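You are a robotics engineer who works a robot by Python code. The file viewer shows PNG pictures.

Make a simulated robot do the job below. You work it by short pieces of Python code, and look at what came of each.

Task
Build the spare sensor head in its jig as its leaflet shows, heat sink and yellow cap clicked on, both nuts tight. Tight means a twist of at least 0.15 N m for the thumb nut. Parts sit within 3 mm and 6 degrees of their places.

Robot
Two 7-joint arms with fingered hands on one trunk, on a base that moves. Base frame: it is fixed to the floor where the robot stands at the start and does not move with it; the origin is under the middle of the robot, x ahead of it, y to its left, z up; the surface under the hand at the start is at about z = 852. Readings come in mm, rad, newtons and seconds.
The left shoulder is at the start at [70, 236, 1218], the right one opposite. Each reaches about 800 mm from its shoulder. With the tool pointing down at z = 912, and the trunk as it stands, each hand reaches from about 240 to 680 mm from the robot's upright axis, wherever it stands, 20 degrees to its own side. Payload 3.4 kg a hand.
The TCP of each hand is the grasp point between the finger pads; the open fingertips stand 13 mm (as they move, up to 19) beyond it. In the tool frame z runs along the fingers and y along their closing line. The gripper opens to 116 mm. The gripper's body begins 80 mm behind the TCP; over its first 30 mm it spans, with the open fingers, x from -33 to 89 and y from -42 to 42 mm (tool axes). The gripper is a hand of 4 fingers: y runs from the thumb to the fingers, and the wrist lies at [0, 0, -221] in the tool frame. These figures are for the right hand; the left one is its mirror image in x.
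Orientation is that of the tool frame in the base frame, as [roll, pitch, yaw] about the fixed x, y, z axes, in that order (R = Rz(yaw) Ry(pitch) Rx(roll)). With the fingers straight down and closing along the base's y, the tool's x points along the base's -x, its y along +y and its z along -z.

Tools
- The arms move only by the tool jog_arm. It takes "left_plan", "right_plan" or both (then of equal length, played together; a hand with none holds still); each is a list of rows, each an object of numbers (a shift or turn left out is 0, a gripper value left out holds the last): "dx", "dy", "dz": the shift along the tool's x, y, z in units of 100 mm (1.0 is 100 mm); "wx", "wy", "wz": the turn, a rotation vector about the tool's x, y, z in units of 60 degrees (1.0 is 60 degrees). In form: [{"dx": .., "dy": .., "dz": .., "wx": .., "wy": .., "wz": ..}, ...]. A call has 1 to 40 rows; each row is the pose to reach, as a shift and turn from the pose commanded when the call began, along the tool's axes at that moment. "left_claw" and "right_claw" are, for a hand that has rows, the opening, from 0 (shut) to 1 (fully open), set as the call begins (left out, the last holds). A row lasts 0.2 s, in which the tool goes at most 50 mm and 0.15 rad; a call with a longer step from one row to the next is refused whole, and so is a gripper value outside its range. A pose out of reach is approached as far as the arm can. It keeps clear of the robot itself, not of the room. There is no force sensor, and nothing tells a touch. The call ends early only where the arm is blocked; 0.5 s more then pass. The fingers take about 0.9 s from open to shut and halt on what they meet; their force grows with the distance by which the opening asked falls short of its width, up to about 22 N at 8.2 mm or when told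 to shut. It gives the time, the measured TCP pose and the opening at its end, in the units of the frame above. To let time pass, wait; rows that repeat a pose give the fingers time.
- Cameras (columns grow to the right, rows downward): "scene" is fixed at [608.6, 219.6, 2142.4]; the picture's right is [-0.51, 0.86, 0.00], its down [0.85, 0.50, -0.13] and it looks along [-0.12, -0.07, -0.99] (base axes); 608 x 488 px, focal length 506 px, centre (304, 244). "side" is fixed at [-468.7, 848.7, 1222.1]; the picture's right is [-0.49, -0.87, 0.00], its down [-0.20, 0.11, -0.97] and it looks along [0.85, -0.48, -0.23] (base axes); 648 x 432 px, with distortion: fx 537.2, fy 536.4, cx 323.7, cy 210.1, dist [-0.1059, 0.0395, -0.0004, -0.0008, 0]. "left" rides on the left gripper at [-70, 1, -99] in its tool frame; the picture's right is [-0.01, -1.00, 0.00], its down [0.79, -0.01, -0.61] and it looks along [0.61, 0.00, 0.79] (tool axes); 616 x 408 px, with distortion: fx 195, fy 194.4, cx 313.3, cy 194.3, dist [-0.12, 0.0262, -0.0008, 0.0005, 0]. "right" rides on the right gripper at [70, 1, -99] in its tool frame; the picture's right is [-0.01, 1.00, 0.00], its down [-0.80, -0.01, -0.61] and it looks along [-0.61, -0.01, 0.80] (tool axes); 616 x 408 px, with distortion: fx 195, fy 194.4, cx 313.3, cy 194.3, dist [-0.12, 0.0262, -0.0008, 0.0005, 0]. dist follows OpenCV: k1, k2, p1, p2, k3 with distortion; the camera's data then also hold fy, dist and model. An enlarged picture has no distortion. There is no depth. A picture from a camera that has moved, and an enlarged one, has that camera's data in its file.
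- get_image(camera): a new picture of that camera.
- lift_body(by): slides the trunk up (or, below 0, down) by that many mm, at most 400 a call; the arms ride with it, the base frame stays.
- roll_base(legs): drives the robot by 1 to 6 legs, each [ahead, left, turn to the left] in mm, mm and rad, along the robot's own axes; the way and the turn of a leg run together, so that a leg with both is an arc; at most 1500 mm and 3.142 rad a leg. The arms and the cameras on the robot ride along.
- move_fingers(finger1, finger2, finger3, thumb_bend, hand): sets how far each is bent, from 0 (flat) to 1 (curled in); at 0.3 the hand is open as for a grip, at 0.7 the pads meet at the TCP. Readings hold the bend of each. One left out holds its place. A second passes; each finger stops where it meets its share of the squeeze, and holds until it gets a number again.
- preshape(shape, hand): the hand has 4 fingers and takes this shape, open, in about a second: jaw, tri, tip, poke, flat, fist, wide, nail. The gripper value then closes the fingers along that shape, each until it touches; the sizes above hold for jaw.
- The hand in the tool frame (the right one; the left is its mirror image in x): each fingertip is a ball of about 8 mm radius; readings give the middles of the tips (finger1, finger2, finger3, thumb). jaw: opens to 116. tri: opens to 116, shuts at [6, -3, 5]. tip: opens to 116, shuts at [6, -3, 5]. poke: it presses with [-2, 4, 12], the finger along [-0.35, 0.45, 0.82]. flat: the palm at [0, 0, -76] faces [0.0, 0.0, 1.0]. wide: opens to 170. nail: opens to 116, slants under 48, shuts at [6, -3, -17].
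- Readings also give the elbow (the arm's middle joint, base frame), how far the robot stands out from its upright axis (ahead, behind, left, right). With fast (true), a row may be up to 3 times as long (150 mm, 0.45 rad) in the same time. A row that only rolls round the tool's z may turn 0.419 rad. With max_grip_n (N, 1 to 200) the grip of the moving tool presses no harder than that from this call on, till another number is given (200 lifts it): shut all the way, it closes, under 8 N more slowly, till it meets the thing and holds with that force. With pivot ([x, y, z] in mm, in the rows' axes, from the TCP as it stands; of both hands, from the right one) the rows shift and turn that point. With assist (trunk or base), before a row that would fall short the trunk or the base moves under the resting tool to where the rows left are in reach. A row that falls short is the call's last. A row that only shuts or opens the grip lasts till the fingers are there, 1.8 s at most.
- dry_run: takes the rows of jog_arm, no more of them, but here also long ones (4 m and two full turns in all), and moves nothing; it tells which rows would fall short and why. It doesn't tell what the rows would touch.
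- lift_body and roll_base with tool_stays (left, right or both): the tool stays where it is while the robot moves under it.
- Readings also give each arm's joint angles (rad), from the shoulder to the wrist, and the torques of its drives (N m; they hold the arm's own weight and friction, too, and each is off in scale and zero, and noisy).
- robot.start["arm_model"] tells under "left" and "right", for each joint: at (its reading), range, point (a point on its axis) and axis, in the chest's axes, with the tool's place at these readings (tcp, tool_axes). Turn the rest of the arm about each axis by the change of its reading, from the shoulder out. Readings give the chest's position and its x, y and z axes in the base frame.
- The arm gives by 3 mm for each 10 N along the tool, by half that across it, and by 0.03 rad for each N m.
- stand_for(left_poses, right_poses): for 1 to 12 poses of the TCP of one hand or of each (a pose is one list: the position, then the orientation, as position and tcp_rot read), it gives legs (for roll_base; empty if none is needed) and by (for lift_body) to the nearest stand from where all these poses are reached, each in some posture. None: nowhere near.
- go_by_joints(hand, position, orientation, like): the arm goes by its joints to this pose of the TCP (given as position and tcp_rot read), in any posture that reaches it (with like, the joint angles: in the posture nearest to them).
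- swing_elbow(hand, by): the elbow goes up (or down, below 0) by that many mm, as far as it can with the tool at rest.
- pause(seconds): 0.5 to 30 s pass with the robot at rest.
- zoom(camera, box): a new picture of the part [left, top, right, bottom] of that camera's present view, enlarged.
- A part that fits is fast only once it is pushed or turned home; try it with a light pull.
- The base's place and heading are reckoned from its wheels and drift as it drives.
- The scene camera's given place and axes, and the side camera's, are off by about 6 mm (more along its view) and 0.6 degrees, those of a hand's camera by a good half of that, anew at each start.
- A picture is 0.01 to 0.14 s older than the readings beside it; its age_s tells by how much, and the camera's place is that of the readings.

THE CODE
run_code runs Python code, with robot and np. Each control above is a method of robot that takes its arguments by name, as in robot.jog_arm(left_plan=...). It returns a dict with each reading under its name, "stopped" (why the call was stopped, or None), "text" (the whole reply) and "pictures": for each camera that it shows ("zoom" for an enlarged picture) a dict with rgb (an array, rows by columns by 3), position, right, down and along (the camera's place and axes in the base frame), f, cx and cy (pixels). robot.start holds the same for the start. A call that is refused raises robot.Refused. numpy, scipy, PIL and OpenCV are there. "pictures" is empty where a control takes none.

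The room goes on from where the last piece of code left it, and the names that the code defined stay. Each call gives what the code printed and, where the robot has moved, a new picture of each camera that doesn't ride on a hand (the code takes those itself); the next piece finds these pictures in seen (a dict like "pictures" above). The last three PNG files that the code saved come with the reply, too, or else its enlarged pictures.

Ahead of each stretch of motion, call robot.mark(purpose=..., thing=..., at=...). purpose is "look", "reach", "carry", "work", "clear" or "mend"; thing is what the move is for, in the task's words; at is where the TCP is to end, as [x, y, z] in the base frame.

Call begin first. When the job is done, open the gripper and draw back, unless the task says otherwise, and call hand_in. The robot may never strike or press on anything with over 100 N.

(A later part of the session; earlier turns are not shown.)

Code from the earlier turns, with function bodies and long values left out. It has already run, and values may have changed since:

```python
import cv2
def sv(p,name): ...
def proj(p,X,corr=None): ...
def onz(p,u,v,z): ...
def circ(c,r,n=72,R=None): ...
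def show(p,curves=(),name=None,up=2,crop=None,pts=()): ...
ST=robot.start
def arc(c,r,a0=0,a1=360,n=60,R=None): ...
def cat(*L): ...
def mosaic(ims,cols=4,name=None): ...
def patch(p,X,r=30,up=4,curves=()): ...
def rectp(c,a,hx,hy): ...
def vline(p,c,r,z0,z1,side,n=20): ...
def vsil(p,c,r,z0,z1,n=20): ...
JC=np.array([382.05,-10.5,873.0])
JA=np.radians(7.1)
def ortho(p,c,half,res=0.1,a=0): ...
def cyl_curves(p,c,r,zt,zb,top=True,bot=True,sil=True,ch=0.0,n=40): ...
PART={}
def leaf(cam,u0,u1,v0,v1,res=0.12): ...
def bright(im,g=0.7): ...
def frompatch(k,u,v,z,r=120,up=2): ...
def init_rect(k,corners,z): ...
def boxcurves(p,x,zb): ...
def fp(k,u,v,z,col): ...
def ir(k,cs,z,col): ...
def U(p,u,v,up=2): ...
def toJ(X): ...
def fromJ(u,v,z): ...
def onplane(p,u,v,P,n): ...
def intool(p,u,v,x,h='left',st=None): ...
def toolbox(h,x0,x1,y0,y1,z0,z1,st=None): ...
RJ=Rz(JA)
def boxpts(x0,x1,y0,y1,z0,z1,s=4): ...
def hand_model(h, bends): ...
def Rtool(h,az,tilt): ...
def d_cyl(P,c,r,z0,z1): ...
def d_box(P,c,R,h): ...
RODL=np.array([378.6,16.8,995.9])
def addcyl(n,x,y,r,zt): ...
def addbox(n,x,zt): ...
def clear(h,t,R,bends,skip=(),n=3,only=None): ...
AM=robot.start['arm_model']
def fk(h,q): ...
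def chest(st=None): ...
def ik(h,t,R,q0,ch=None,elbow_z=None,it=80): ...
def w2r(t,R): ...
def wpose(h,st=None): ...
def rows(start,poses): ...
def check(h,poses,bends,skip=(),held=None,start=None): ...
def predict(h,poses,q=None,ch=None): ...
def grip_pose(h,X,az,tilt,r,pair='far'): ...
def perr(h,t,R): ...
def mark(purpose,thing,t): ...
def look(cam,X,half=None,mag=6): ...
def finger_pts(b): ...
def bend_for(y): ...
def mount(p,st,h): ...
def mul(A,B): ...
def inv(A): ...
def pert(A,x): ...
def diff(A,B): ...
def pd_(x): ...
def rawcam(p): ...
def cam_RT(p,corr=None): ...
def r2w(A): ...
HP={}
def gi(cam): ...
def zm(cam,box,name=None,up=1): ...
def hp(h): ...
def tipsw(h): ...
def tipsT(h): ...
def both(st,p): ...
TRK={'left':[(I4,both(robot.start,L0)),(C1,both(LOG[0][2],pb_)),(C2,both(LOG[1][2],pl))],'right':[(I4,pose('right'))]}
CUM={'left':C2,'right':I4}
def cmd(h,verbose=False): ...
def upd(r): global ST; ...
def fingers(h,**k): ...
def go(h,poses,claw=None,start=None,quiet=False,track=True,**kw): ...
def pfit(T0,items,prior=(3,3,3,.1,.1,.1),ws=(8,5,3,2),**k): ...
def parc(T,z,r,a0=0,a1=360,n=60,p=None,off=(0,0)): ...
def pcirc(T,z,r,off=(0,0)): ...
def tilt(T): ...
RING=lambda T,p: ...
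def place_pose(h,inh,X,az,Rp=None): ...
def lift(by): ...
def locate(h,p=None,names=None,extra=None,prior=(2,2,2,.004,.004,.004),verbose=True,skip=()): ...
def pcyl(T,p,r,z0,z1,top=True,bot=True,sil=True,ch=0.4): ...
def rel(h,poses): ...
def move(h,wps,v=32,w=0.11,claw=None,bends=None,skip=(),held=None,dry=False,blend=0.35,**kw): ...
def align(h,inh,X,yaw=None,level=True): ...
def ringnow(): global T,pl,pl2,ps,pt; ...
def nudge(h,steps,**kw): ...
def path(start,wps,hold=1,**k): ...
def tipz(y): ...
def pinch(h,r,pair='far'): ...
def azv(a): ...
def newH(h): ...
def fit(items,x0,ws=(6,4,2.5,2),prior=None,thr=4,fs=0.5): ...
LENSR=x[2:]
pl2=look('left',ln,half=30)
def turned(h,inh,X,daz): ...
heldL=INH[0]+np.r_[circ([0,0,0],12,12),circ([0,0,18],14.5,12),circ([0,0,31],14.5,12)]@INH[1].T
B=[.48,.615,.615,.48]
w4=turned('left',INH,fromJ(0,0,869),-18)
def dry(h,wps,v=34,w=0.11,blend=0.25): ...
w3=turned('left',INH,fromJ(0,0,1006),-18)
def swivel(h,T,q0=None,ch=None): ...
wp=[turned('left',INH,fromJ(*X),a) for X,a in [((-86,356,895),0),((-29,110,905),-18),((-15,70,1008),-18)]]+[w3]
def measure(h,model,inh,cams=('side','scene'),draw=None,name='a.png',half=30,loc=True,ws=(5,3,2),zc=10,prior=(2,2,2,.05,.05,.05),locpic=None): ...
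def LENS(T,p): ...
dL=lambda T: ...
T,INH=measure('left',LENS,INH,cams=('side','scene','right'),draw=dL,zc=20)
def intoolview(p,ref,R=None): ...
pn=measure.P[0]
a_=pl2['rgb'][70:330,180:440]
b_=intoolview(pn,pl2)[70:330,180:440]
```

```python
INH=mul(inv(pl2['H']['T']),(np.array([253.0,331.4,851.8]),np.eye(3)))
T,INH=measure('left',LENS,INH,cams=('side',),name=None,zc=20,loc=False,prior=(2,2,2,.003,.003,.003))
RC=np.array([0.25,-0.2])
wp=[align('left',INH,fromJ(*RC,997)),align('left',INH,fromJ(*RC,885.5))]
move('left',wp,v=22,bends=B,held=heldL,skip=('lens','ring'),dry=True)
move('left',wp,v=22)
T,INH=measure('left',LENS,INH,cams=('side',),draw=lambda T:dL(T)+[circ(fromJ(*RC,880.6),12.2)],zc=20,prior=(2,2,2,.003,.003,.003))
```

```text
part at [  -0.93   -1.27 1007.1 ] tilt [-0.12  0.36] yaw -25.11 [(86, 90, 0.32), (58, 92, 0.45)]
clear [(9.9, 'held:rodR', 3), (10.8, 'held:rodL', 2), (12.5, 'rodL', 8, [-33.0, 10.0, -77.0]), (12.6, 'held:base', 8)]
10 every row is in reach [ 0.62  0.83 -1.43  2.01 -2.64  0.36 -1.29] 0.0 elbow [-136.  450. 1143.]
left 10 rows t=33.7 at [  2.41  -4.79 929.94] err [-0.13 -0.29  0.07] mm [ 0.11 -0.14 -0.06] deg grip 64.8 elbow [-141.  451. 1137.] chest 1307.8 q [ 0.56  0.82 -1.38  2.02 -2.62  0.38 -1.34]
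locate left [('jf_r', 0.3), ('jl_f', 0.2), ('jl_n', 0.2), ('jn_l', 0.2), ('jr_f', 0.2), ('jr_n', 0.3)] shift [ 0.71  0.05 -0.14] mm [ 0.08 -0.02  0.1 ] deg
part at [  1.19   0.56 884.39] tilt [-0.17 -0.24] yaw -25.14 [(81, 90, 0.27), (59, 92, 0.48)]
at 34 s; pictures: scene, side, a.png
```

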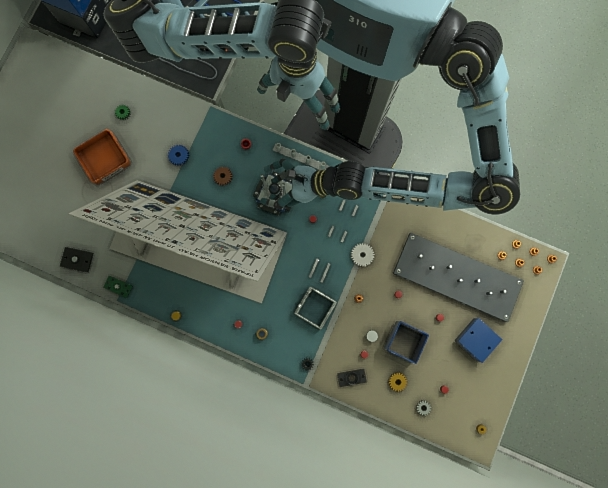

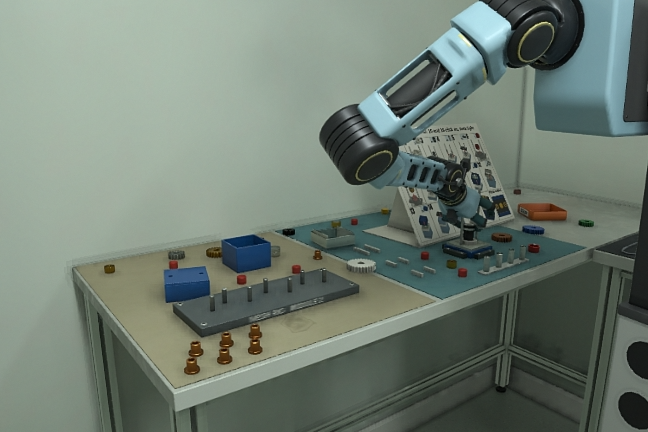

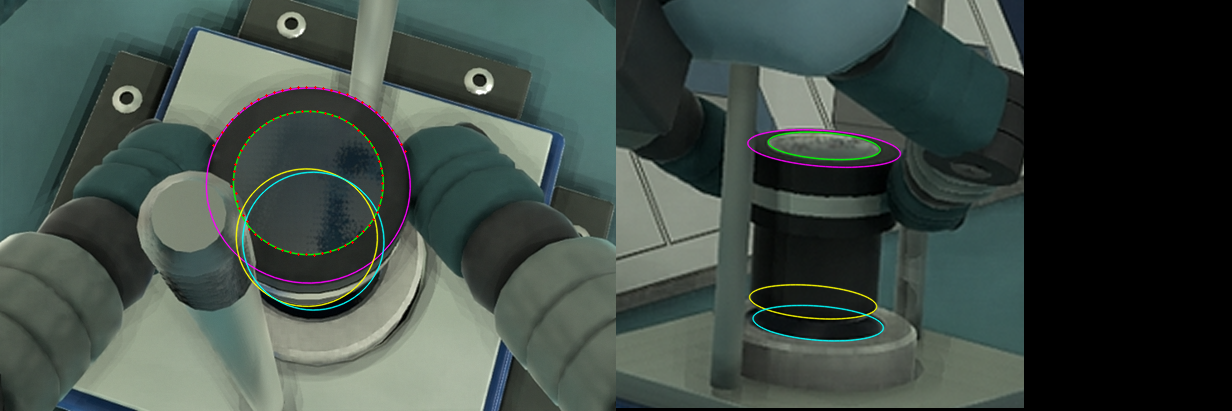

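```python
print(ST['left_joint torques'])
d=RC-toJ(T[0])[:2]; z=T[0][2]
nudge('left',[[*d,-0.7],[*d,-1.8],[*d,-3.5],[*d,879-z],[*d,879-z],[*d,879-z]])
print(ST['left_joint torques'])
T,INH=measure('left',LENS,INH,cams=('side',),draw=lambda T:dL(T)+[circ(fromJ(*RC,880.6),12.2)],zc=20,prior=(2,2,2,.003,.003,.003))
```

```text
[6.46, 1.18, 4.29, 3.7, -0.1, -0.76, -0.07]
left 6 rows t=35.1 at [  1.45  -5.13 923.92] err [-0.15  0.23 -0.57] mm [ 0.08 -0.22  0.02] deg grip 64.8 elbow [-147.  446. 1135.] chest 1307.8 q [ 0.55  0.81 -1.37  2.   -2.64  0.38 -1.34]
[6.05, 1.17, 4.13, 4.13, -0.13, -0.78, 0.0]
locate left [('jf_r', 0.3), ('jl_f', 0.3), ('jl_n', 0.3), ('jn_l', 0.3), ('jr_f', 0.2), ('jr_n', 0.3)] shift [-0.08 -0.45  0.44] mm [0.07 0.01 0.03] deg
part at [ -0.6   -0.09 879.25] tilt [-0.23 -0.21] yaw -25.14 [(88, 90, 0.3), (57, 92, 0.41)]
at 35 s; pictures: scene, side, a.png
```

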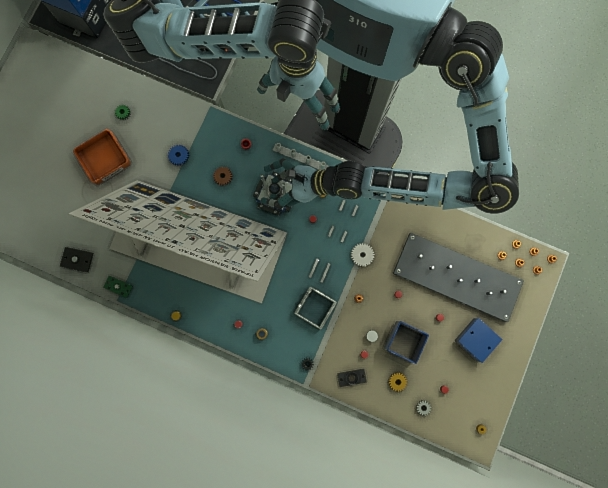

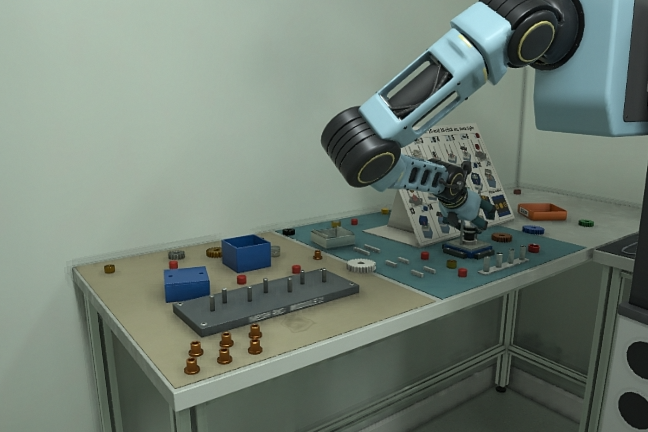

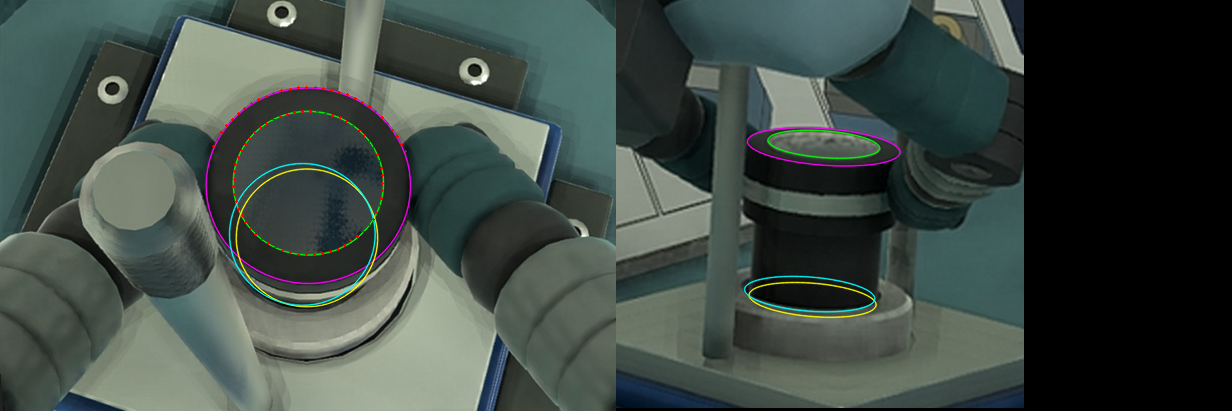

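```python
z=T[0][2]; dz=867.8-z
nudge('left',[[0.3,0,-2],[0.35,0,-5.5],[0.35,0,-9],[0.35,0,dz],[0.35,0,dz],[0.35,0,dz]],track=False)
print(ST['left_joint torques'])
T,INH=measure('left',LENS,INH,cams=('side',),draw=lambda T:dL(T)[:2],zc=20,prior=(2,2,2,.003,.003,.003))
```

```text
left 6 rows t=36.3 at [  1.48  -4.95 912.87] err [-0.45  0.28  0.05] mm [ 0.02 -0.11 -0.05] deg grip 64.8 elbow [-150.  447. 1126.] chest 1308.0 q [ 0.5   0.8  -1.34  1.97 -2.61  0.36 -1.41]
[5.39, 1.54, 3.54, 3.58, -0.05, -0.36, -0.02]
locate left [('jl_f', 0.3), ('jl_n', 0.2), ('jn_l', 0.3), ('jn_r', 0.1), ('jr_f', 0.2), ('jr_n', 0.3)] shift [-0.31  0.01 -0.08] mm [0.09 0.02 0.07] deg
part at [ -0.73   0.6  868.12] tilt [-0.17 -0.24] yaw -25.16 [(88, 90, 0.38), (44, 92, 0.48)]
at 36 s; pictures: scene, side, a.png
```

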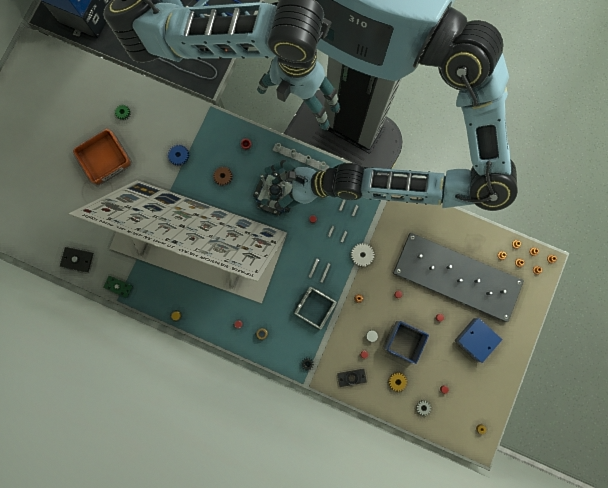

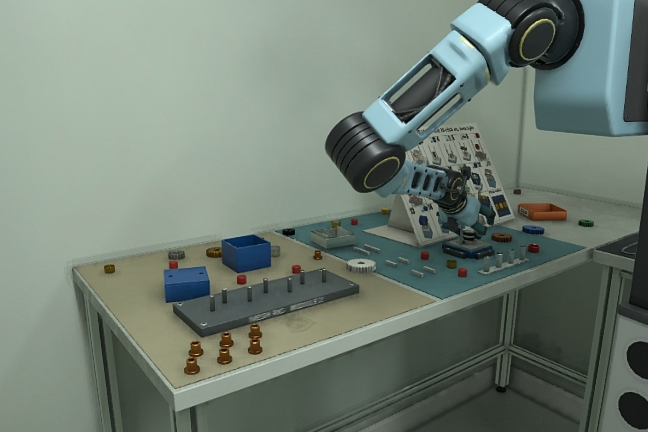

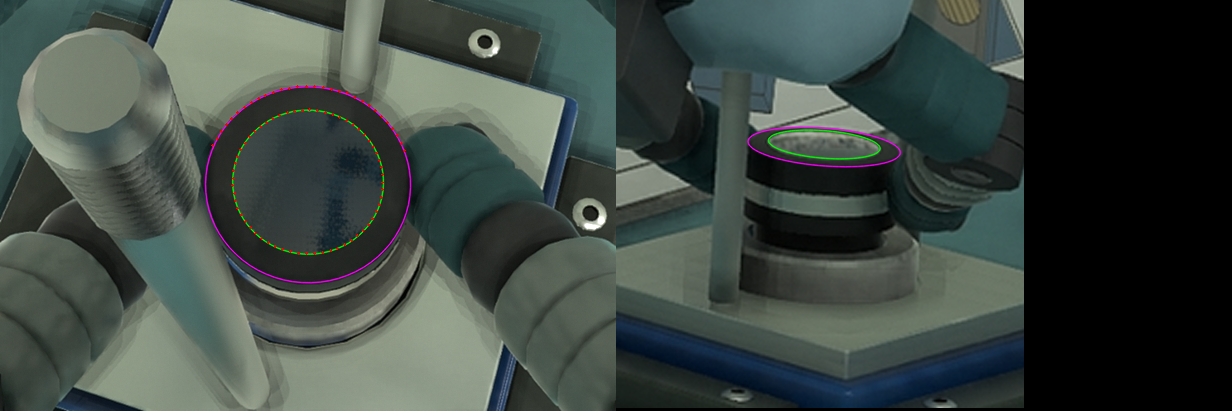

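```python
mark('clear','lens barrel (step 3)',hp('left')[0]+azv(108)*70)
fingers('left',finger2=0.56,finger3=0.56)
addcyl('lens',JC[0],JC[1],14.5,899.7)
B=[.48,.56,.56,.48]; H=hp('left')
sp=np.r_[PART['sp4'][:2],879.5]
g=grip_pose('left',sp,97,40,6.1); print(clear('left',*g,B,skip=('sp4',),n=3))
gp=grip_pose('left',fromJ(0,27.5,897.5),97,40,6.1); print(clear('left',*gp,[.48,.67,.67,.48],n=3))
wp=[(H[0]+azv(108)*12+[0,0,6],H[1]),(H[0]+azv(108)*80+[0,0,15],H[1]),(g[0]+[0,0,32],g[1])]
move('left',wp,v=30,bends=B,dry=True)
print(dry('left',wp+[g,(g[0]+[0,0,60],g[1]),(gp[0]+[0,0,150],gp[1]),gp]))
```

```text
t 37.3 bend [0.48, 0.56, 0.56, 0.48] tips [[-18.9, 40.2, 4.7], [18.4, 28.6, 6.0], [18.4, -28.6, 5.1], [-18.8, -39.7, 4.9]] w 64.8
[(20.3, 'table', [19.0, 28.0, 5.0]), (28.3, 'nut1', [19.0, 34.0, -7.0]), (28.9, 'sp3', [-19.0, -40.0, 5.0])]
[(1.5, 'rodL', [19.0, -12.0, 5.0]), (6.9, 'lens', [19.0, -12.0, 5.0]), (12.2, 'ring', [19.0, -12.0, 5.0])]
clear [(5.9, 'lens', 0, [19.0, 28.0, 5.0]), (8.7, 'ring', 0, [19.0, -28.0, 5.0]), (9.6, 'rodL', 2, [19.0, 28.0, 5.0]), (13.7, 'base', 0, [19.0, -28.0, 5.0])]
10 every row is in reach [ 0.56  1.12 -1.49  2.39 -2.53  0.65 -1.51] 0.0 elbow [-173.  505. 1186.]
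(22, 'every row is in reach')
at 37 s; pictures: scene, side
```

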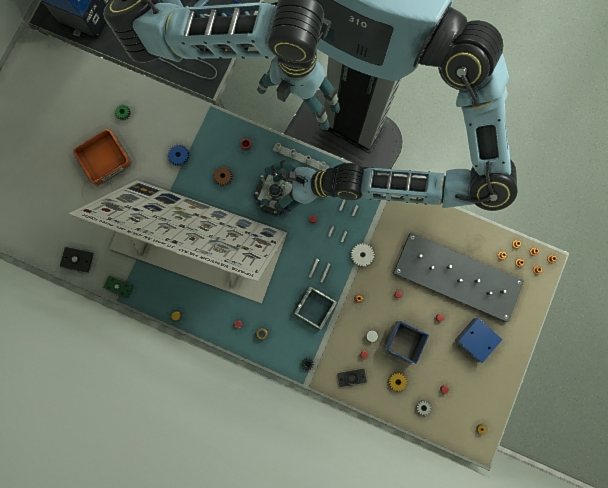

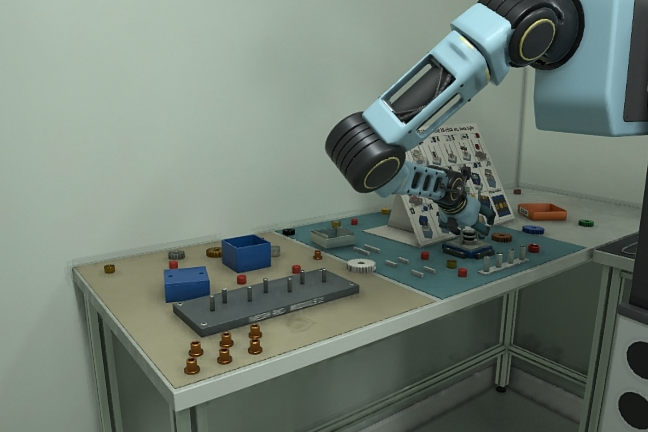

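```python
mark('reach','spacer (step 4)',g[0])
move('left',wp,v=30)
pl=locate('left',look('left',fromJ(-20,10,863),half=70))
pl2=look('left',PART['sp4'][:3],half=20); x0=PART['sp4']
x=fit([(pl2,lambda x:arc([x[0],x[1],884.7],x[2]))],[*x0[:2],6.1],ws=(14,8,4,2),prior=[5,5,.2]); print(x,x[:2]-x0[:2],fit.info)
show(pl2,[circ([x[0],x[1],884.7],x[2])],'a.png')
ps=look('side',fromJ(-115,22,872)); show(ps,[circ([*PART[k][:2],z],6.1) for k in('sp1','sp2','sp3','sp4') for z in (885,855.2)],'b.png');
```

```text
left 10 rows t=39.6 at [-113.72   75.32  929.7 ] err [-0.44  0.95  0.86] mm [-0.03 -0.01  0.01] deg grip 64.8 elbow [-174.  505. 1185.] chest 1308.0 q [ 0.52  1.11 -1.46  2.4  -2.54  0.67 -1.51]
locate left [('jf_l', 0.1), ('jf_r', 0.2), ('jl_f', 0.0), ('jl_n', 0.2), ('jn_l', 0.1), ('jn_r', 0.1), ('jr_n', 0.2)] shift [-0.13 -0.27 -0.17] mm [ 0.11 -0.09  0.07] deg
[257.09  59.45   6.01] [-0.15 -0.28] [(44, 60, 0.38)]
at 40 s; pictures: scene, side, a.png, b.png
```

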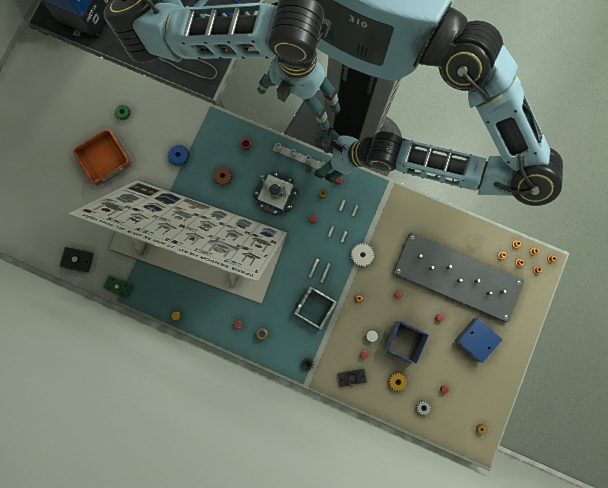

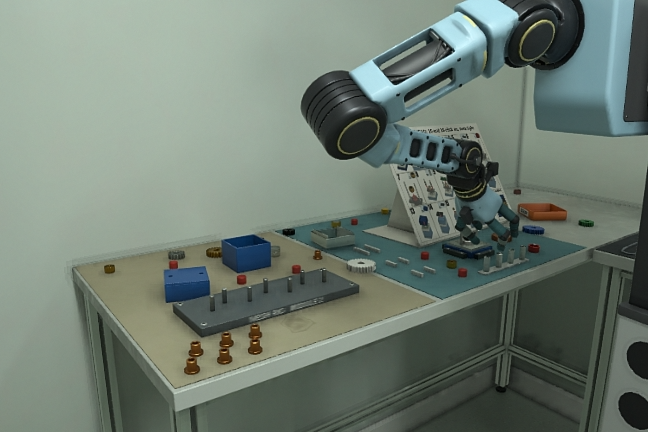

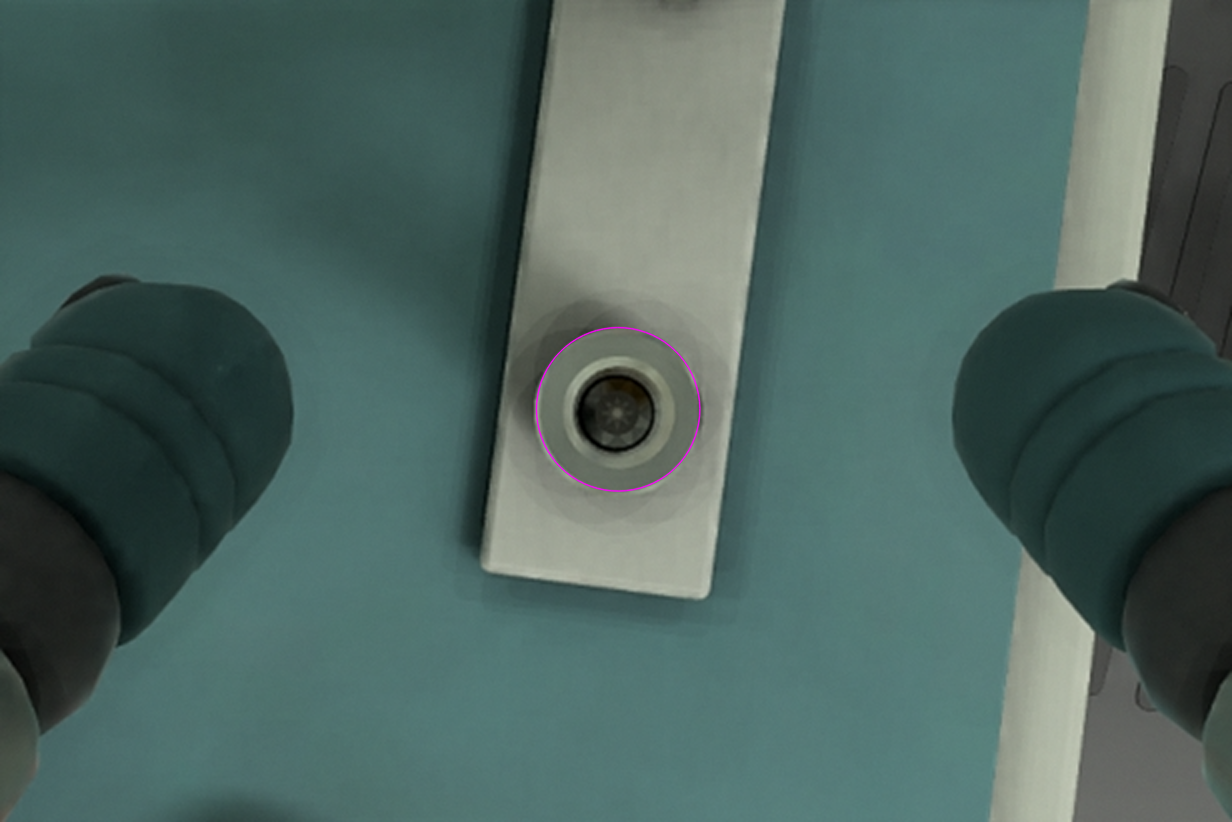

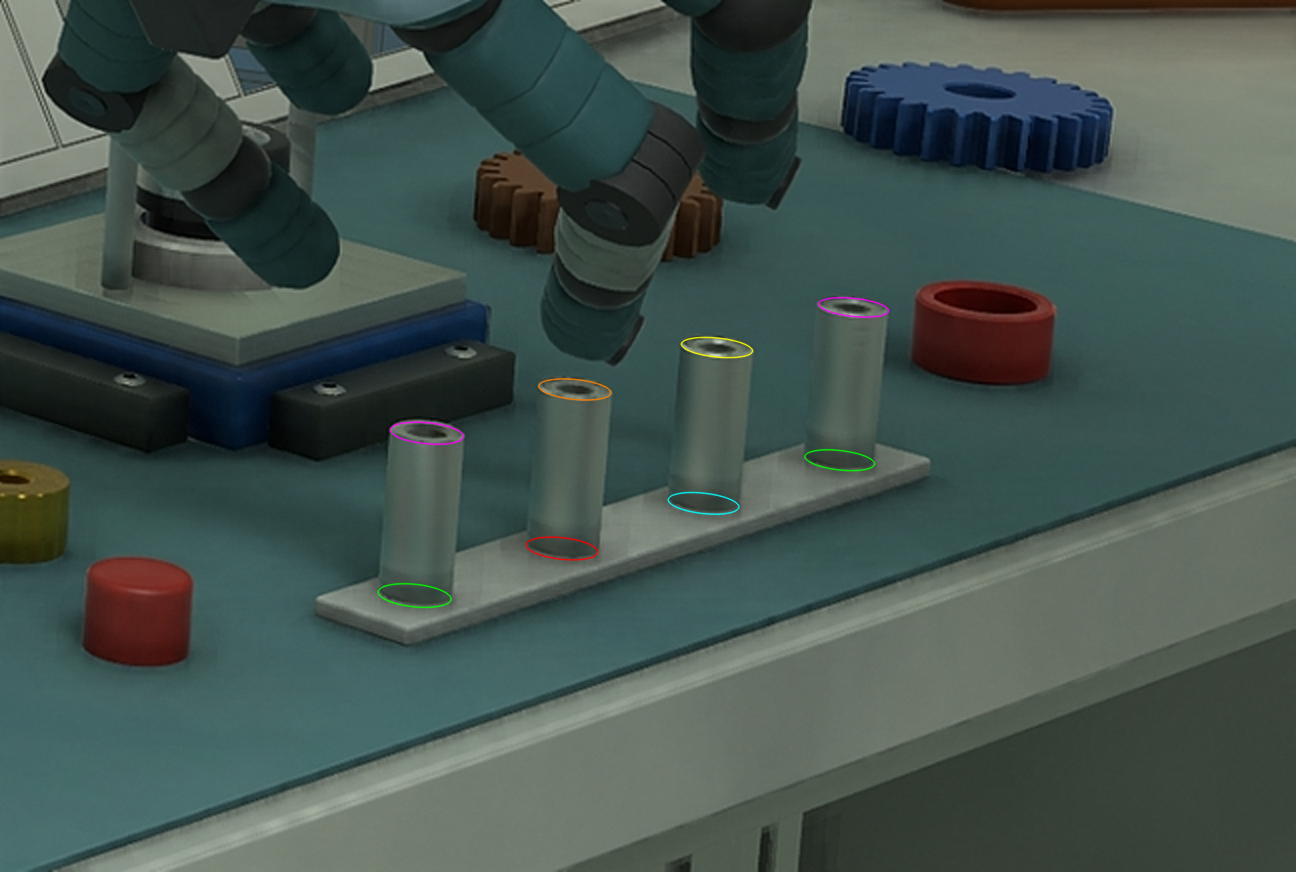

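```python
def tipz(y): return 6.6
def axis_off(h,c,az):
    t,R=hp(h); mid=t+R@[19 if h=='left' else -19,0,5.2]; d=np.r_[c[:2],mid[2]]-mid
    return np.array([d@-azv(az),d@azv(az-90),mid[2]]).round(2)
g=grip_pose('left',np.r_[x[:2],879.3],97,40,6.1)
move('left',[g],v=12)
pl=locate('left',look('left',fromJ(-20,10,863),half=70))
pl2=look('left',PART['sp4'][:3],half=20)
x=fit([(pl2,lambda x:arc([x[0],x[1],884.6],x[2]))],x,ws=(14,8,4,2),prior=[5,5,.1]); print(x,fit.info,axis_off('left',x,97))
o=axis_off('left',x,97); assert abs(o[0]-0.8)<1.0 and abs(o[1])<1.5
fingers('left',finger2=0.7,finger3=0.7)
pl3=look('left',PART['sp4'][:3],half=20); ps=look('side',PART['sp4'][:3])
mosaic([show(pl2,[circ([x[0],x[1],884.6],x[2])],up=1),show(pl3,[circ([x[0],x[1],884.6],x[2])],up=1),patch(ps,PART['sp4'][:3]-[0,0,12],r=68,up=3,curves=[circ([x[0],x[1],z],6.1) for z in(884.6,855.3)])],2,'a.png');
```

```text
left 7 rows t=41.4 at [-113.83   74.2   895.81] err [-0.09 -0.07 -0.4 ] mm [-0.04 -0.    0.11] deg grip 64.8 elbow [-177.  497. 1169.] chest 1308.0 q [ 0.47  1.06 -1.48  2.29 -2.59  0.6  -1.53]
locate left [('jf_l', 0.2), ('jl_f', 0.1), ('jl_n', 0.1), ('jn_l', 0.1), ('jn_r', 0.1), ('jr_n', 0.2)] shift [-0.06 -0.31 -0.17] mm [ 0.11 -0.08  0.09] deg
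[257.05  59.63   6.19] [(51, 60, 0.16)] [ -0.02  -0.04 879.44]
t 43.2 bend [0.48, 0.67, 0.67, 0.48] tips [[-18.9, 40.2, 4.7], [18.7, 11.9, 6.5], [19.5, -11.8, 5.6], [-18.8, -39.7, 4.9]] w 64.8
at 43 s; pictures: scene, side, a.png
```

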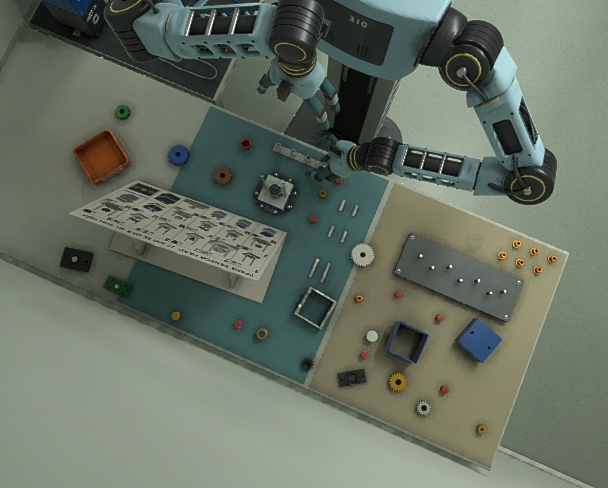

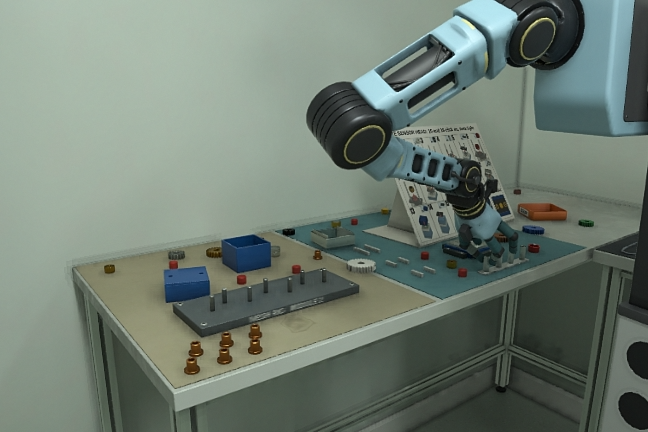

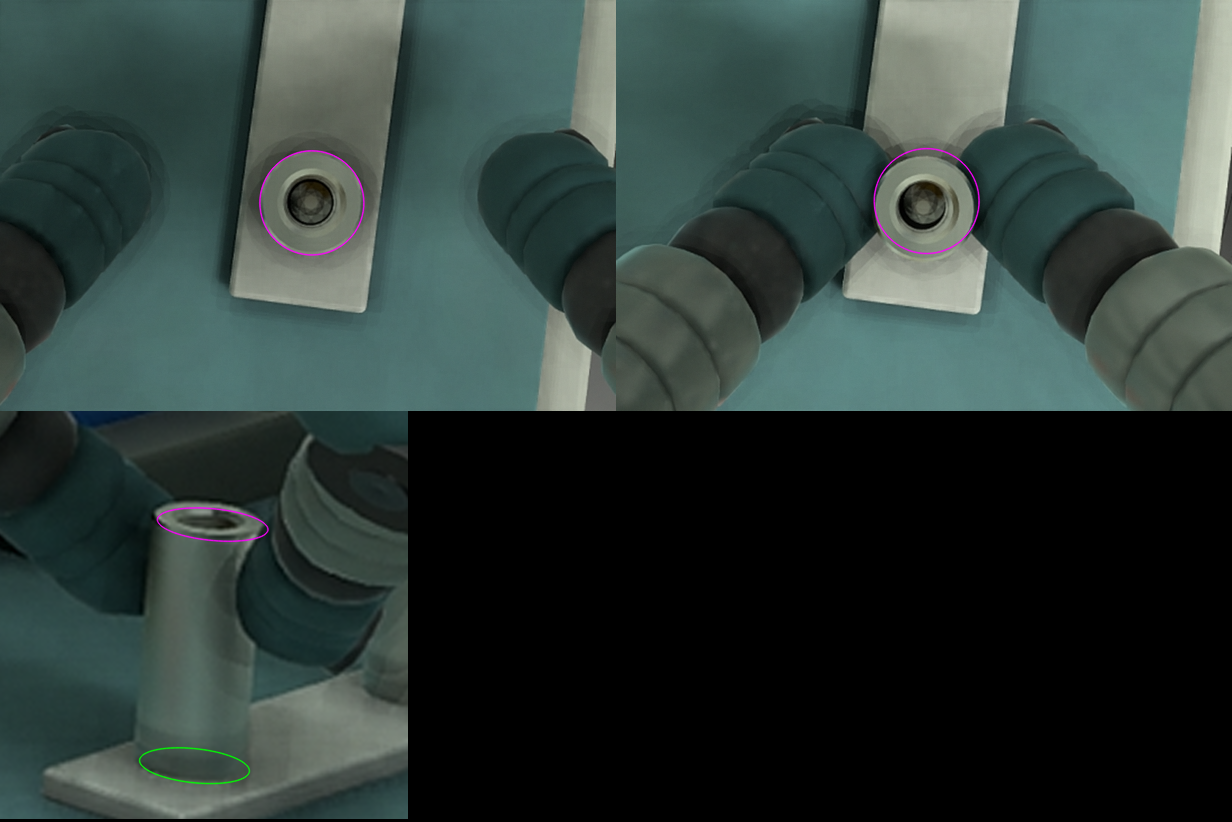

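```python
H=hp('left'); INH=mul(inv(H),(np.array([x[0]-0.3,x[1]+0.6,855.7]),np.eye(3)))
B=[.48,.67,.67,.48]
heldS=INH[0]+np.r_[circ([0,0,0],6,8),circ([0,0,30],6,8)]@INH[1].T
wp=[(H[0]+[0,0,75],H[1]),turned('left',INH,fromJ(-35,50,1010),0),turned('left',INH,[*RODL[:2],1004],0)]
mark('carry','spacer (step 4)',turned('left',INH,[*RODL[:2],873],0)[0])
move('left',wp,v=26,bends=B,held=heldS,skip=('sp4','table'),dry=True)
move('left',wp,v=26)
def SPC(T,p):
    if p['cam']=='side': return pcyl(T,p,6.1,0,29.6,ch=.3)
    return cat(parc(T,29.3,6.1,n=40),parc(T,0.8,3.3,n=30))
dS=lambda T:[pcirc(T,29.3,6.1),pcirc(T,.3,6.1),pcirc(T,.8,3.3),pcirc(T,28.8,3.3)]
T,INH=measure('left',SPC,INH,cams=('side',),draw=lambda T:dS(T)+[circ(RODL,1.7)],zc=15,half=15,ws=(8,4,2))
print('bottom - rod',RJ.T@(T[0]-RODL))
sv(bright(patch(measure.P[0],T[0],r=80,up=5)),'b.png')
```

```text
clear [(8.4, 'held:rodL', 12), (25.3, 'rodL', 11, [19.0, 12.0, 5.0]), (28.2, 'sp3', 0, [19.0, -12.0, 5.0]), (30.4, 'held:sp3', 0)]
14 every row is in reach [ 0.93  0.86 -1.25  2.22 -1.96  0.97 -1.63] 4.6 elbow [ -94.  452. 1197.]
left 14 rows t=46.2 at [   1.07   17.37 1042.55] err [-0.85  1.22 -1.81] mm [0.06 0.02 0.02] deg grip 64.8 elbow [ -91.  453. 1196.] chest 1307.3 q [ 0.94  0.87 -1.26  2.24 -1.97  0.96 -1.62]
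locate left [('jf_l', 0.2), ('jf_r', 0.3), ('jl_n', 0.3), ('jn_r', 0.2), ('jr_f', 0.2), ('jr_n', 0.3)] shift [ 0.67 -0.39  0.32] mm [ 0.01 -0.03  0.07] deg
part at [   0.38   29.19 1002.64] tilt [-0.13  0.79] yaw -7.19 [(46, 70, 0.53), (42, 76, 0.54)]
bottom - rod [0.42 1.67 6.74]
at 46 s; pictures: scene, side, a.png, b.png
```

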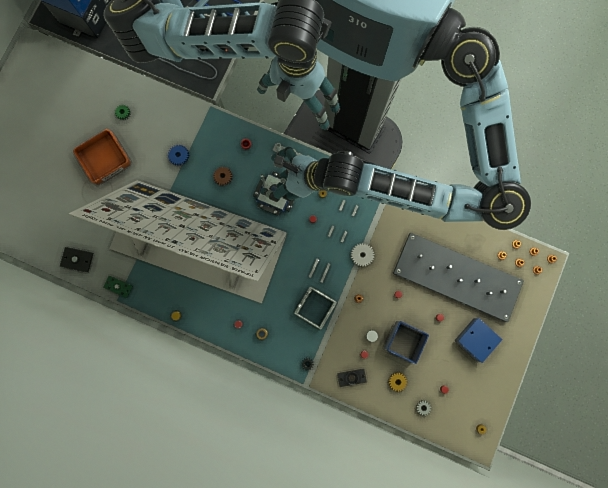

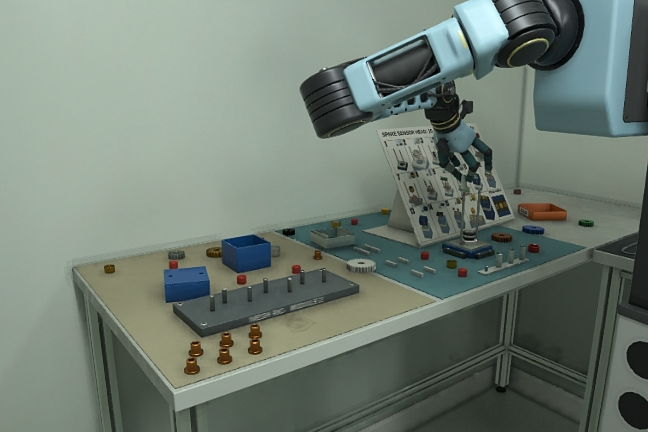

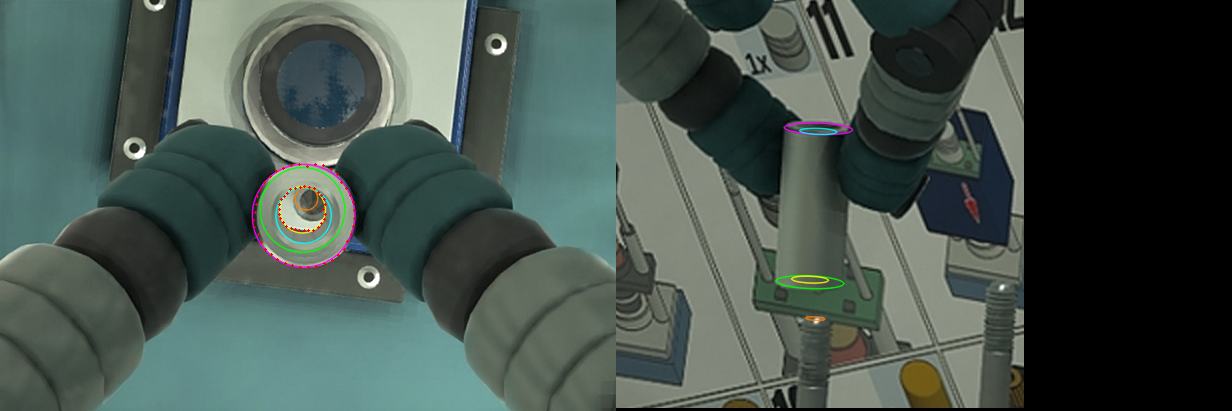

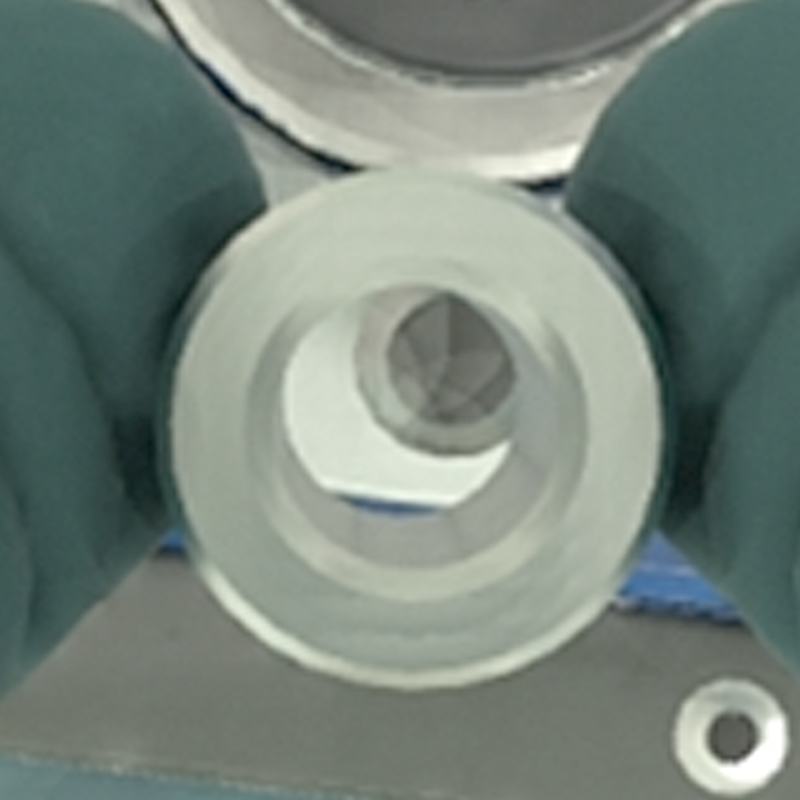

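```python
def rodtip(p,rod,start=(0,0),ws=(4,2)):
    c=rod+np.r_[start,0]
    x=fit([(p,lambda x:cat(arc([x[0],x[1],995.9],1.78,n=30),arc([x[0],x[1],994.6],2.75,n=30)))],c[:2],ws=ws,thr=3)
    return np.r_[x,995.9]
p=measure.P[0]; u0,v0=proj(p,T[0]); c=onz(p,u0+(452-400)/5,v0+(357-400)/5,995.9); print('picked',RJ.T@(c-RODL))
c=rodtip(p,c,ws=(2,1.5)); print(RJ.T@(c-RODL),fit.info)
xb=fit([(p,lambda x:parc((np.r_[x[:2],T[0][2]],np.eye(3)),0.8,3.3,n=40))],T[0][:2],ws=(3,1.5)); print('bore',RJ.T@np.r_[xb-T[0][:2],0],fit.info)
xt=fit([(p,lambda x:cat(parc((np.r_[x[:2],T[0][2]],np.eye(3)),29.6,4.15,n=40),parc((np.r_[x[:2],T[0][2]],np.eye(3)),29.3,6.1,n=40)))],T[0][:2]+T[1][:2,2]*29.5,ws=(3,1.5)); print('top',RJ.T@np.r_[xt-xb,0],fit.info)
sv(patch(p,T[0],r=80,up=5,curves=[circ(c,1.78),circ(np.r_[xb,T[0][2]+.8],3.3),circ(np.r_[xt,T[0][2]+29.6],4.15)]),'a.png')
```

```text
picked [-1.    0.26  0.  ]
[-0.83  0.44  0.  ] [(35, 60, 0.4)]
bore [-0.04  0.    0.  ] [(34, 40, 0.52)]
top [-0.19  0.31  0.  ] [(50, 80, 0.53)]
at 46 s; pictures: a.png
```

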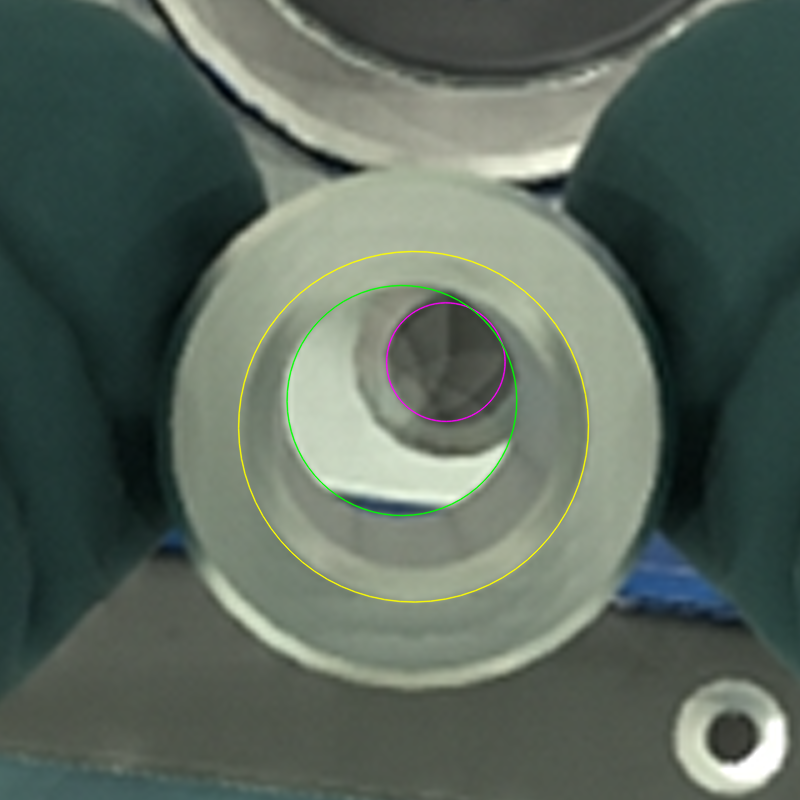

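```python
print(ST['left_joint torques'])
d=np.array([-1.25,-1.35])
nudge('left',[[*d,-1],[*d,-3],[*d,-6],[*d,-10],[*d,-14],[*d,-17],[*d,-17]])
print(ST['left_joint torques'])
T,INH2=measure('left',SPC,INH,cams=('side',),draw=lambda T:dS(T)+[circ(RODL,1.7)],zc=15,half=15,ws=(8,4,2))
print('bottom - rod',RJ.T@(T[0]-RODL),'slip in hand',INH2[0]-INH[0])
sv(bright(patch(measure.P[0],T[0],r=80,up=3)),'b.png')
```

```text
[8.16, 1.1, 4.96, 2.04, -0.04, -0.69, 0.0]
left 7 rows t=47.9 at [   0.31   13.9  1025.76] err [ 0.18 -1.27 -0.93] mm [ 0.02 -0.    0.07] deg grip 64.8 elbow [ -92.  447. 1188.] chest 1307.3 q [ 0.91  0.85 -1.29  2.21 -2.02  0.94 -1.62]
[7.6, 0.87, 4.62, 2.12, -0.06, -0.73, -0.05]
locate left [('jf_l', 0.1), ('jf_r', 0.3), ('jl_n', 0.2), ('jn_r', 0.1), ('jr_f', 0.0), ('jr_n', 0.3)] shift [0.29 0.02 0.7 ] mm [ 0.02 -0.03  0.06] deg
part at [ -0.6   27.04 986.02] tilt [-0.41 -1.29] yaw -7.13 [(46, 70, 0.54), (48, 76, 0.44)]
bottom - rod [-0.56 -0.48 -9.88] slip in hand [ 0.79  0.23 -0.41]
at 48 s; pictures: scene, side, a.png, b.png
```

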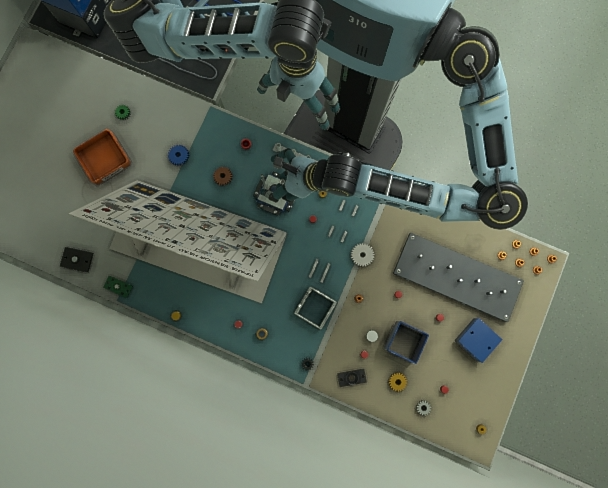

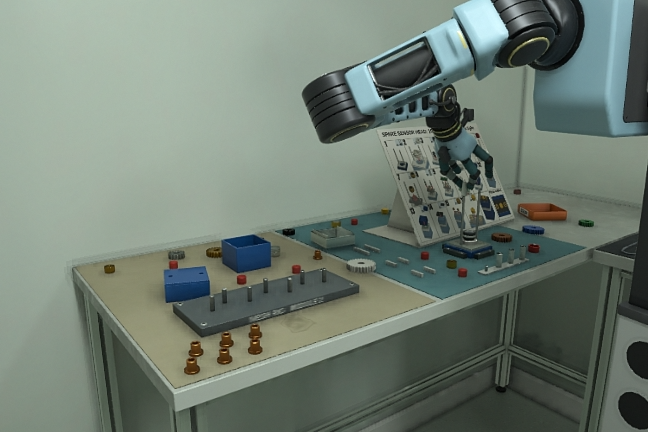

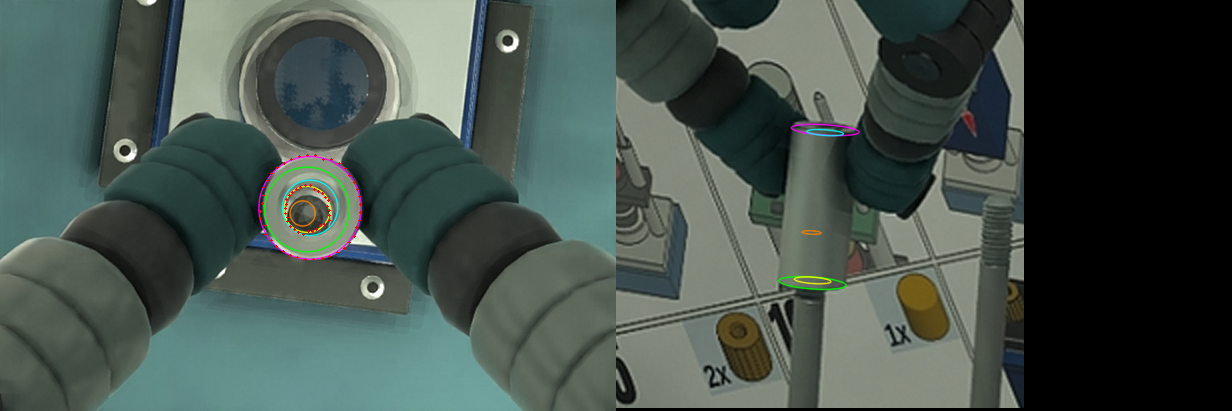

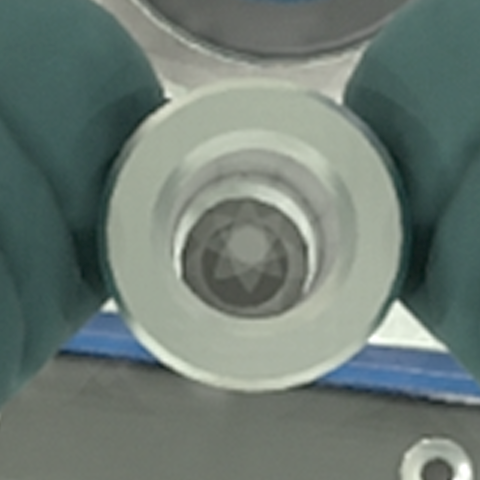

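```python
_loc0=locate
def locate(h,*a,**k):
    p=_loc0(h,*a,**k)
    if TRK[h] and TRK[h][-1][0] is CUM[h] and len(HP[h]['obs'])>=3: TRK[h][-1]=(CUM[h],HP[h]['T'])
    return p
TRK['left'][-1]=(CUM['left'],hp('left'))
H=hp('left'); print('meas-cmd',RJ.T@(H[0]-cmd('left')[0]))
dz=873.3-T[0][2]
move('left',[(H[0]+RJ@[0.3,0.7,-12],H[1]),(H[0]+RJ@[0.3,0.7,dz],H[1])],v=18,track=False)
print(ST['left_joint torques'])
T,INH2=measure('left',SPC,INH2,cams=('side',),draw=dS,zc=15,half=40,ws=(8,4,2))
print('bottom - rod',RJ.T@(T[0]-RODL),'slip in hand',INH2[0]-INH[0])
```

```text
meas-cmd [ 0.19 -0.83 -0.15]
left 11 rows t=50.6 at [  0.82  13.13 912.72] err [ 0.39 -2.25 -1.16] mm [-0.06  0.    0.01] deg grip 64.8 elbow [-109.  434. 1152.] chest 1308.6 q [ 0.73  0.78 -1.4   1.97 -2.16  0.71 -1.76]
[7.1, 1.55, 4.12, 2.78, 0.02, -0.26, -0.03]
locate left [('jf_l', 0.3), ('jf_r', 0.2), ('jl_n', 0.2), ('jn_l', 0.3), ('jr_f', 0.2), ('jr_n', 0.3)] shift [ 0.31 -0.05  0.92] mm [ 0.08 -0.02  0.05] deg
part at [  0.87  26.3  871.51] tilt [-1.34  0.82] yaw -7.17 [(26, 70, 0.52), (43, 76, 0.66)]
bottom - rod [   0.92   -1.22 -124.39] slip in hand [1.86 1.19 0.91]
at 51 s; pictures: scene, side, a.png
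```

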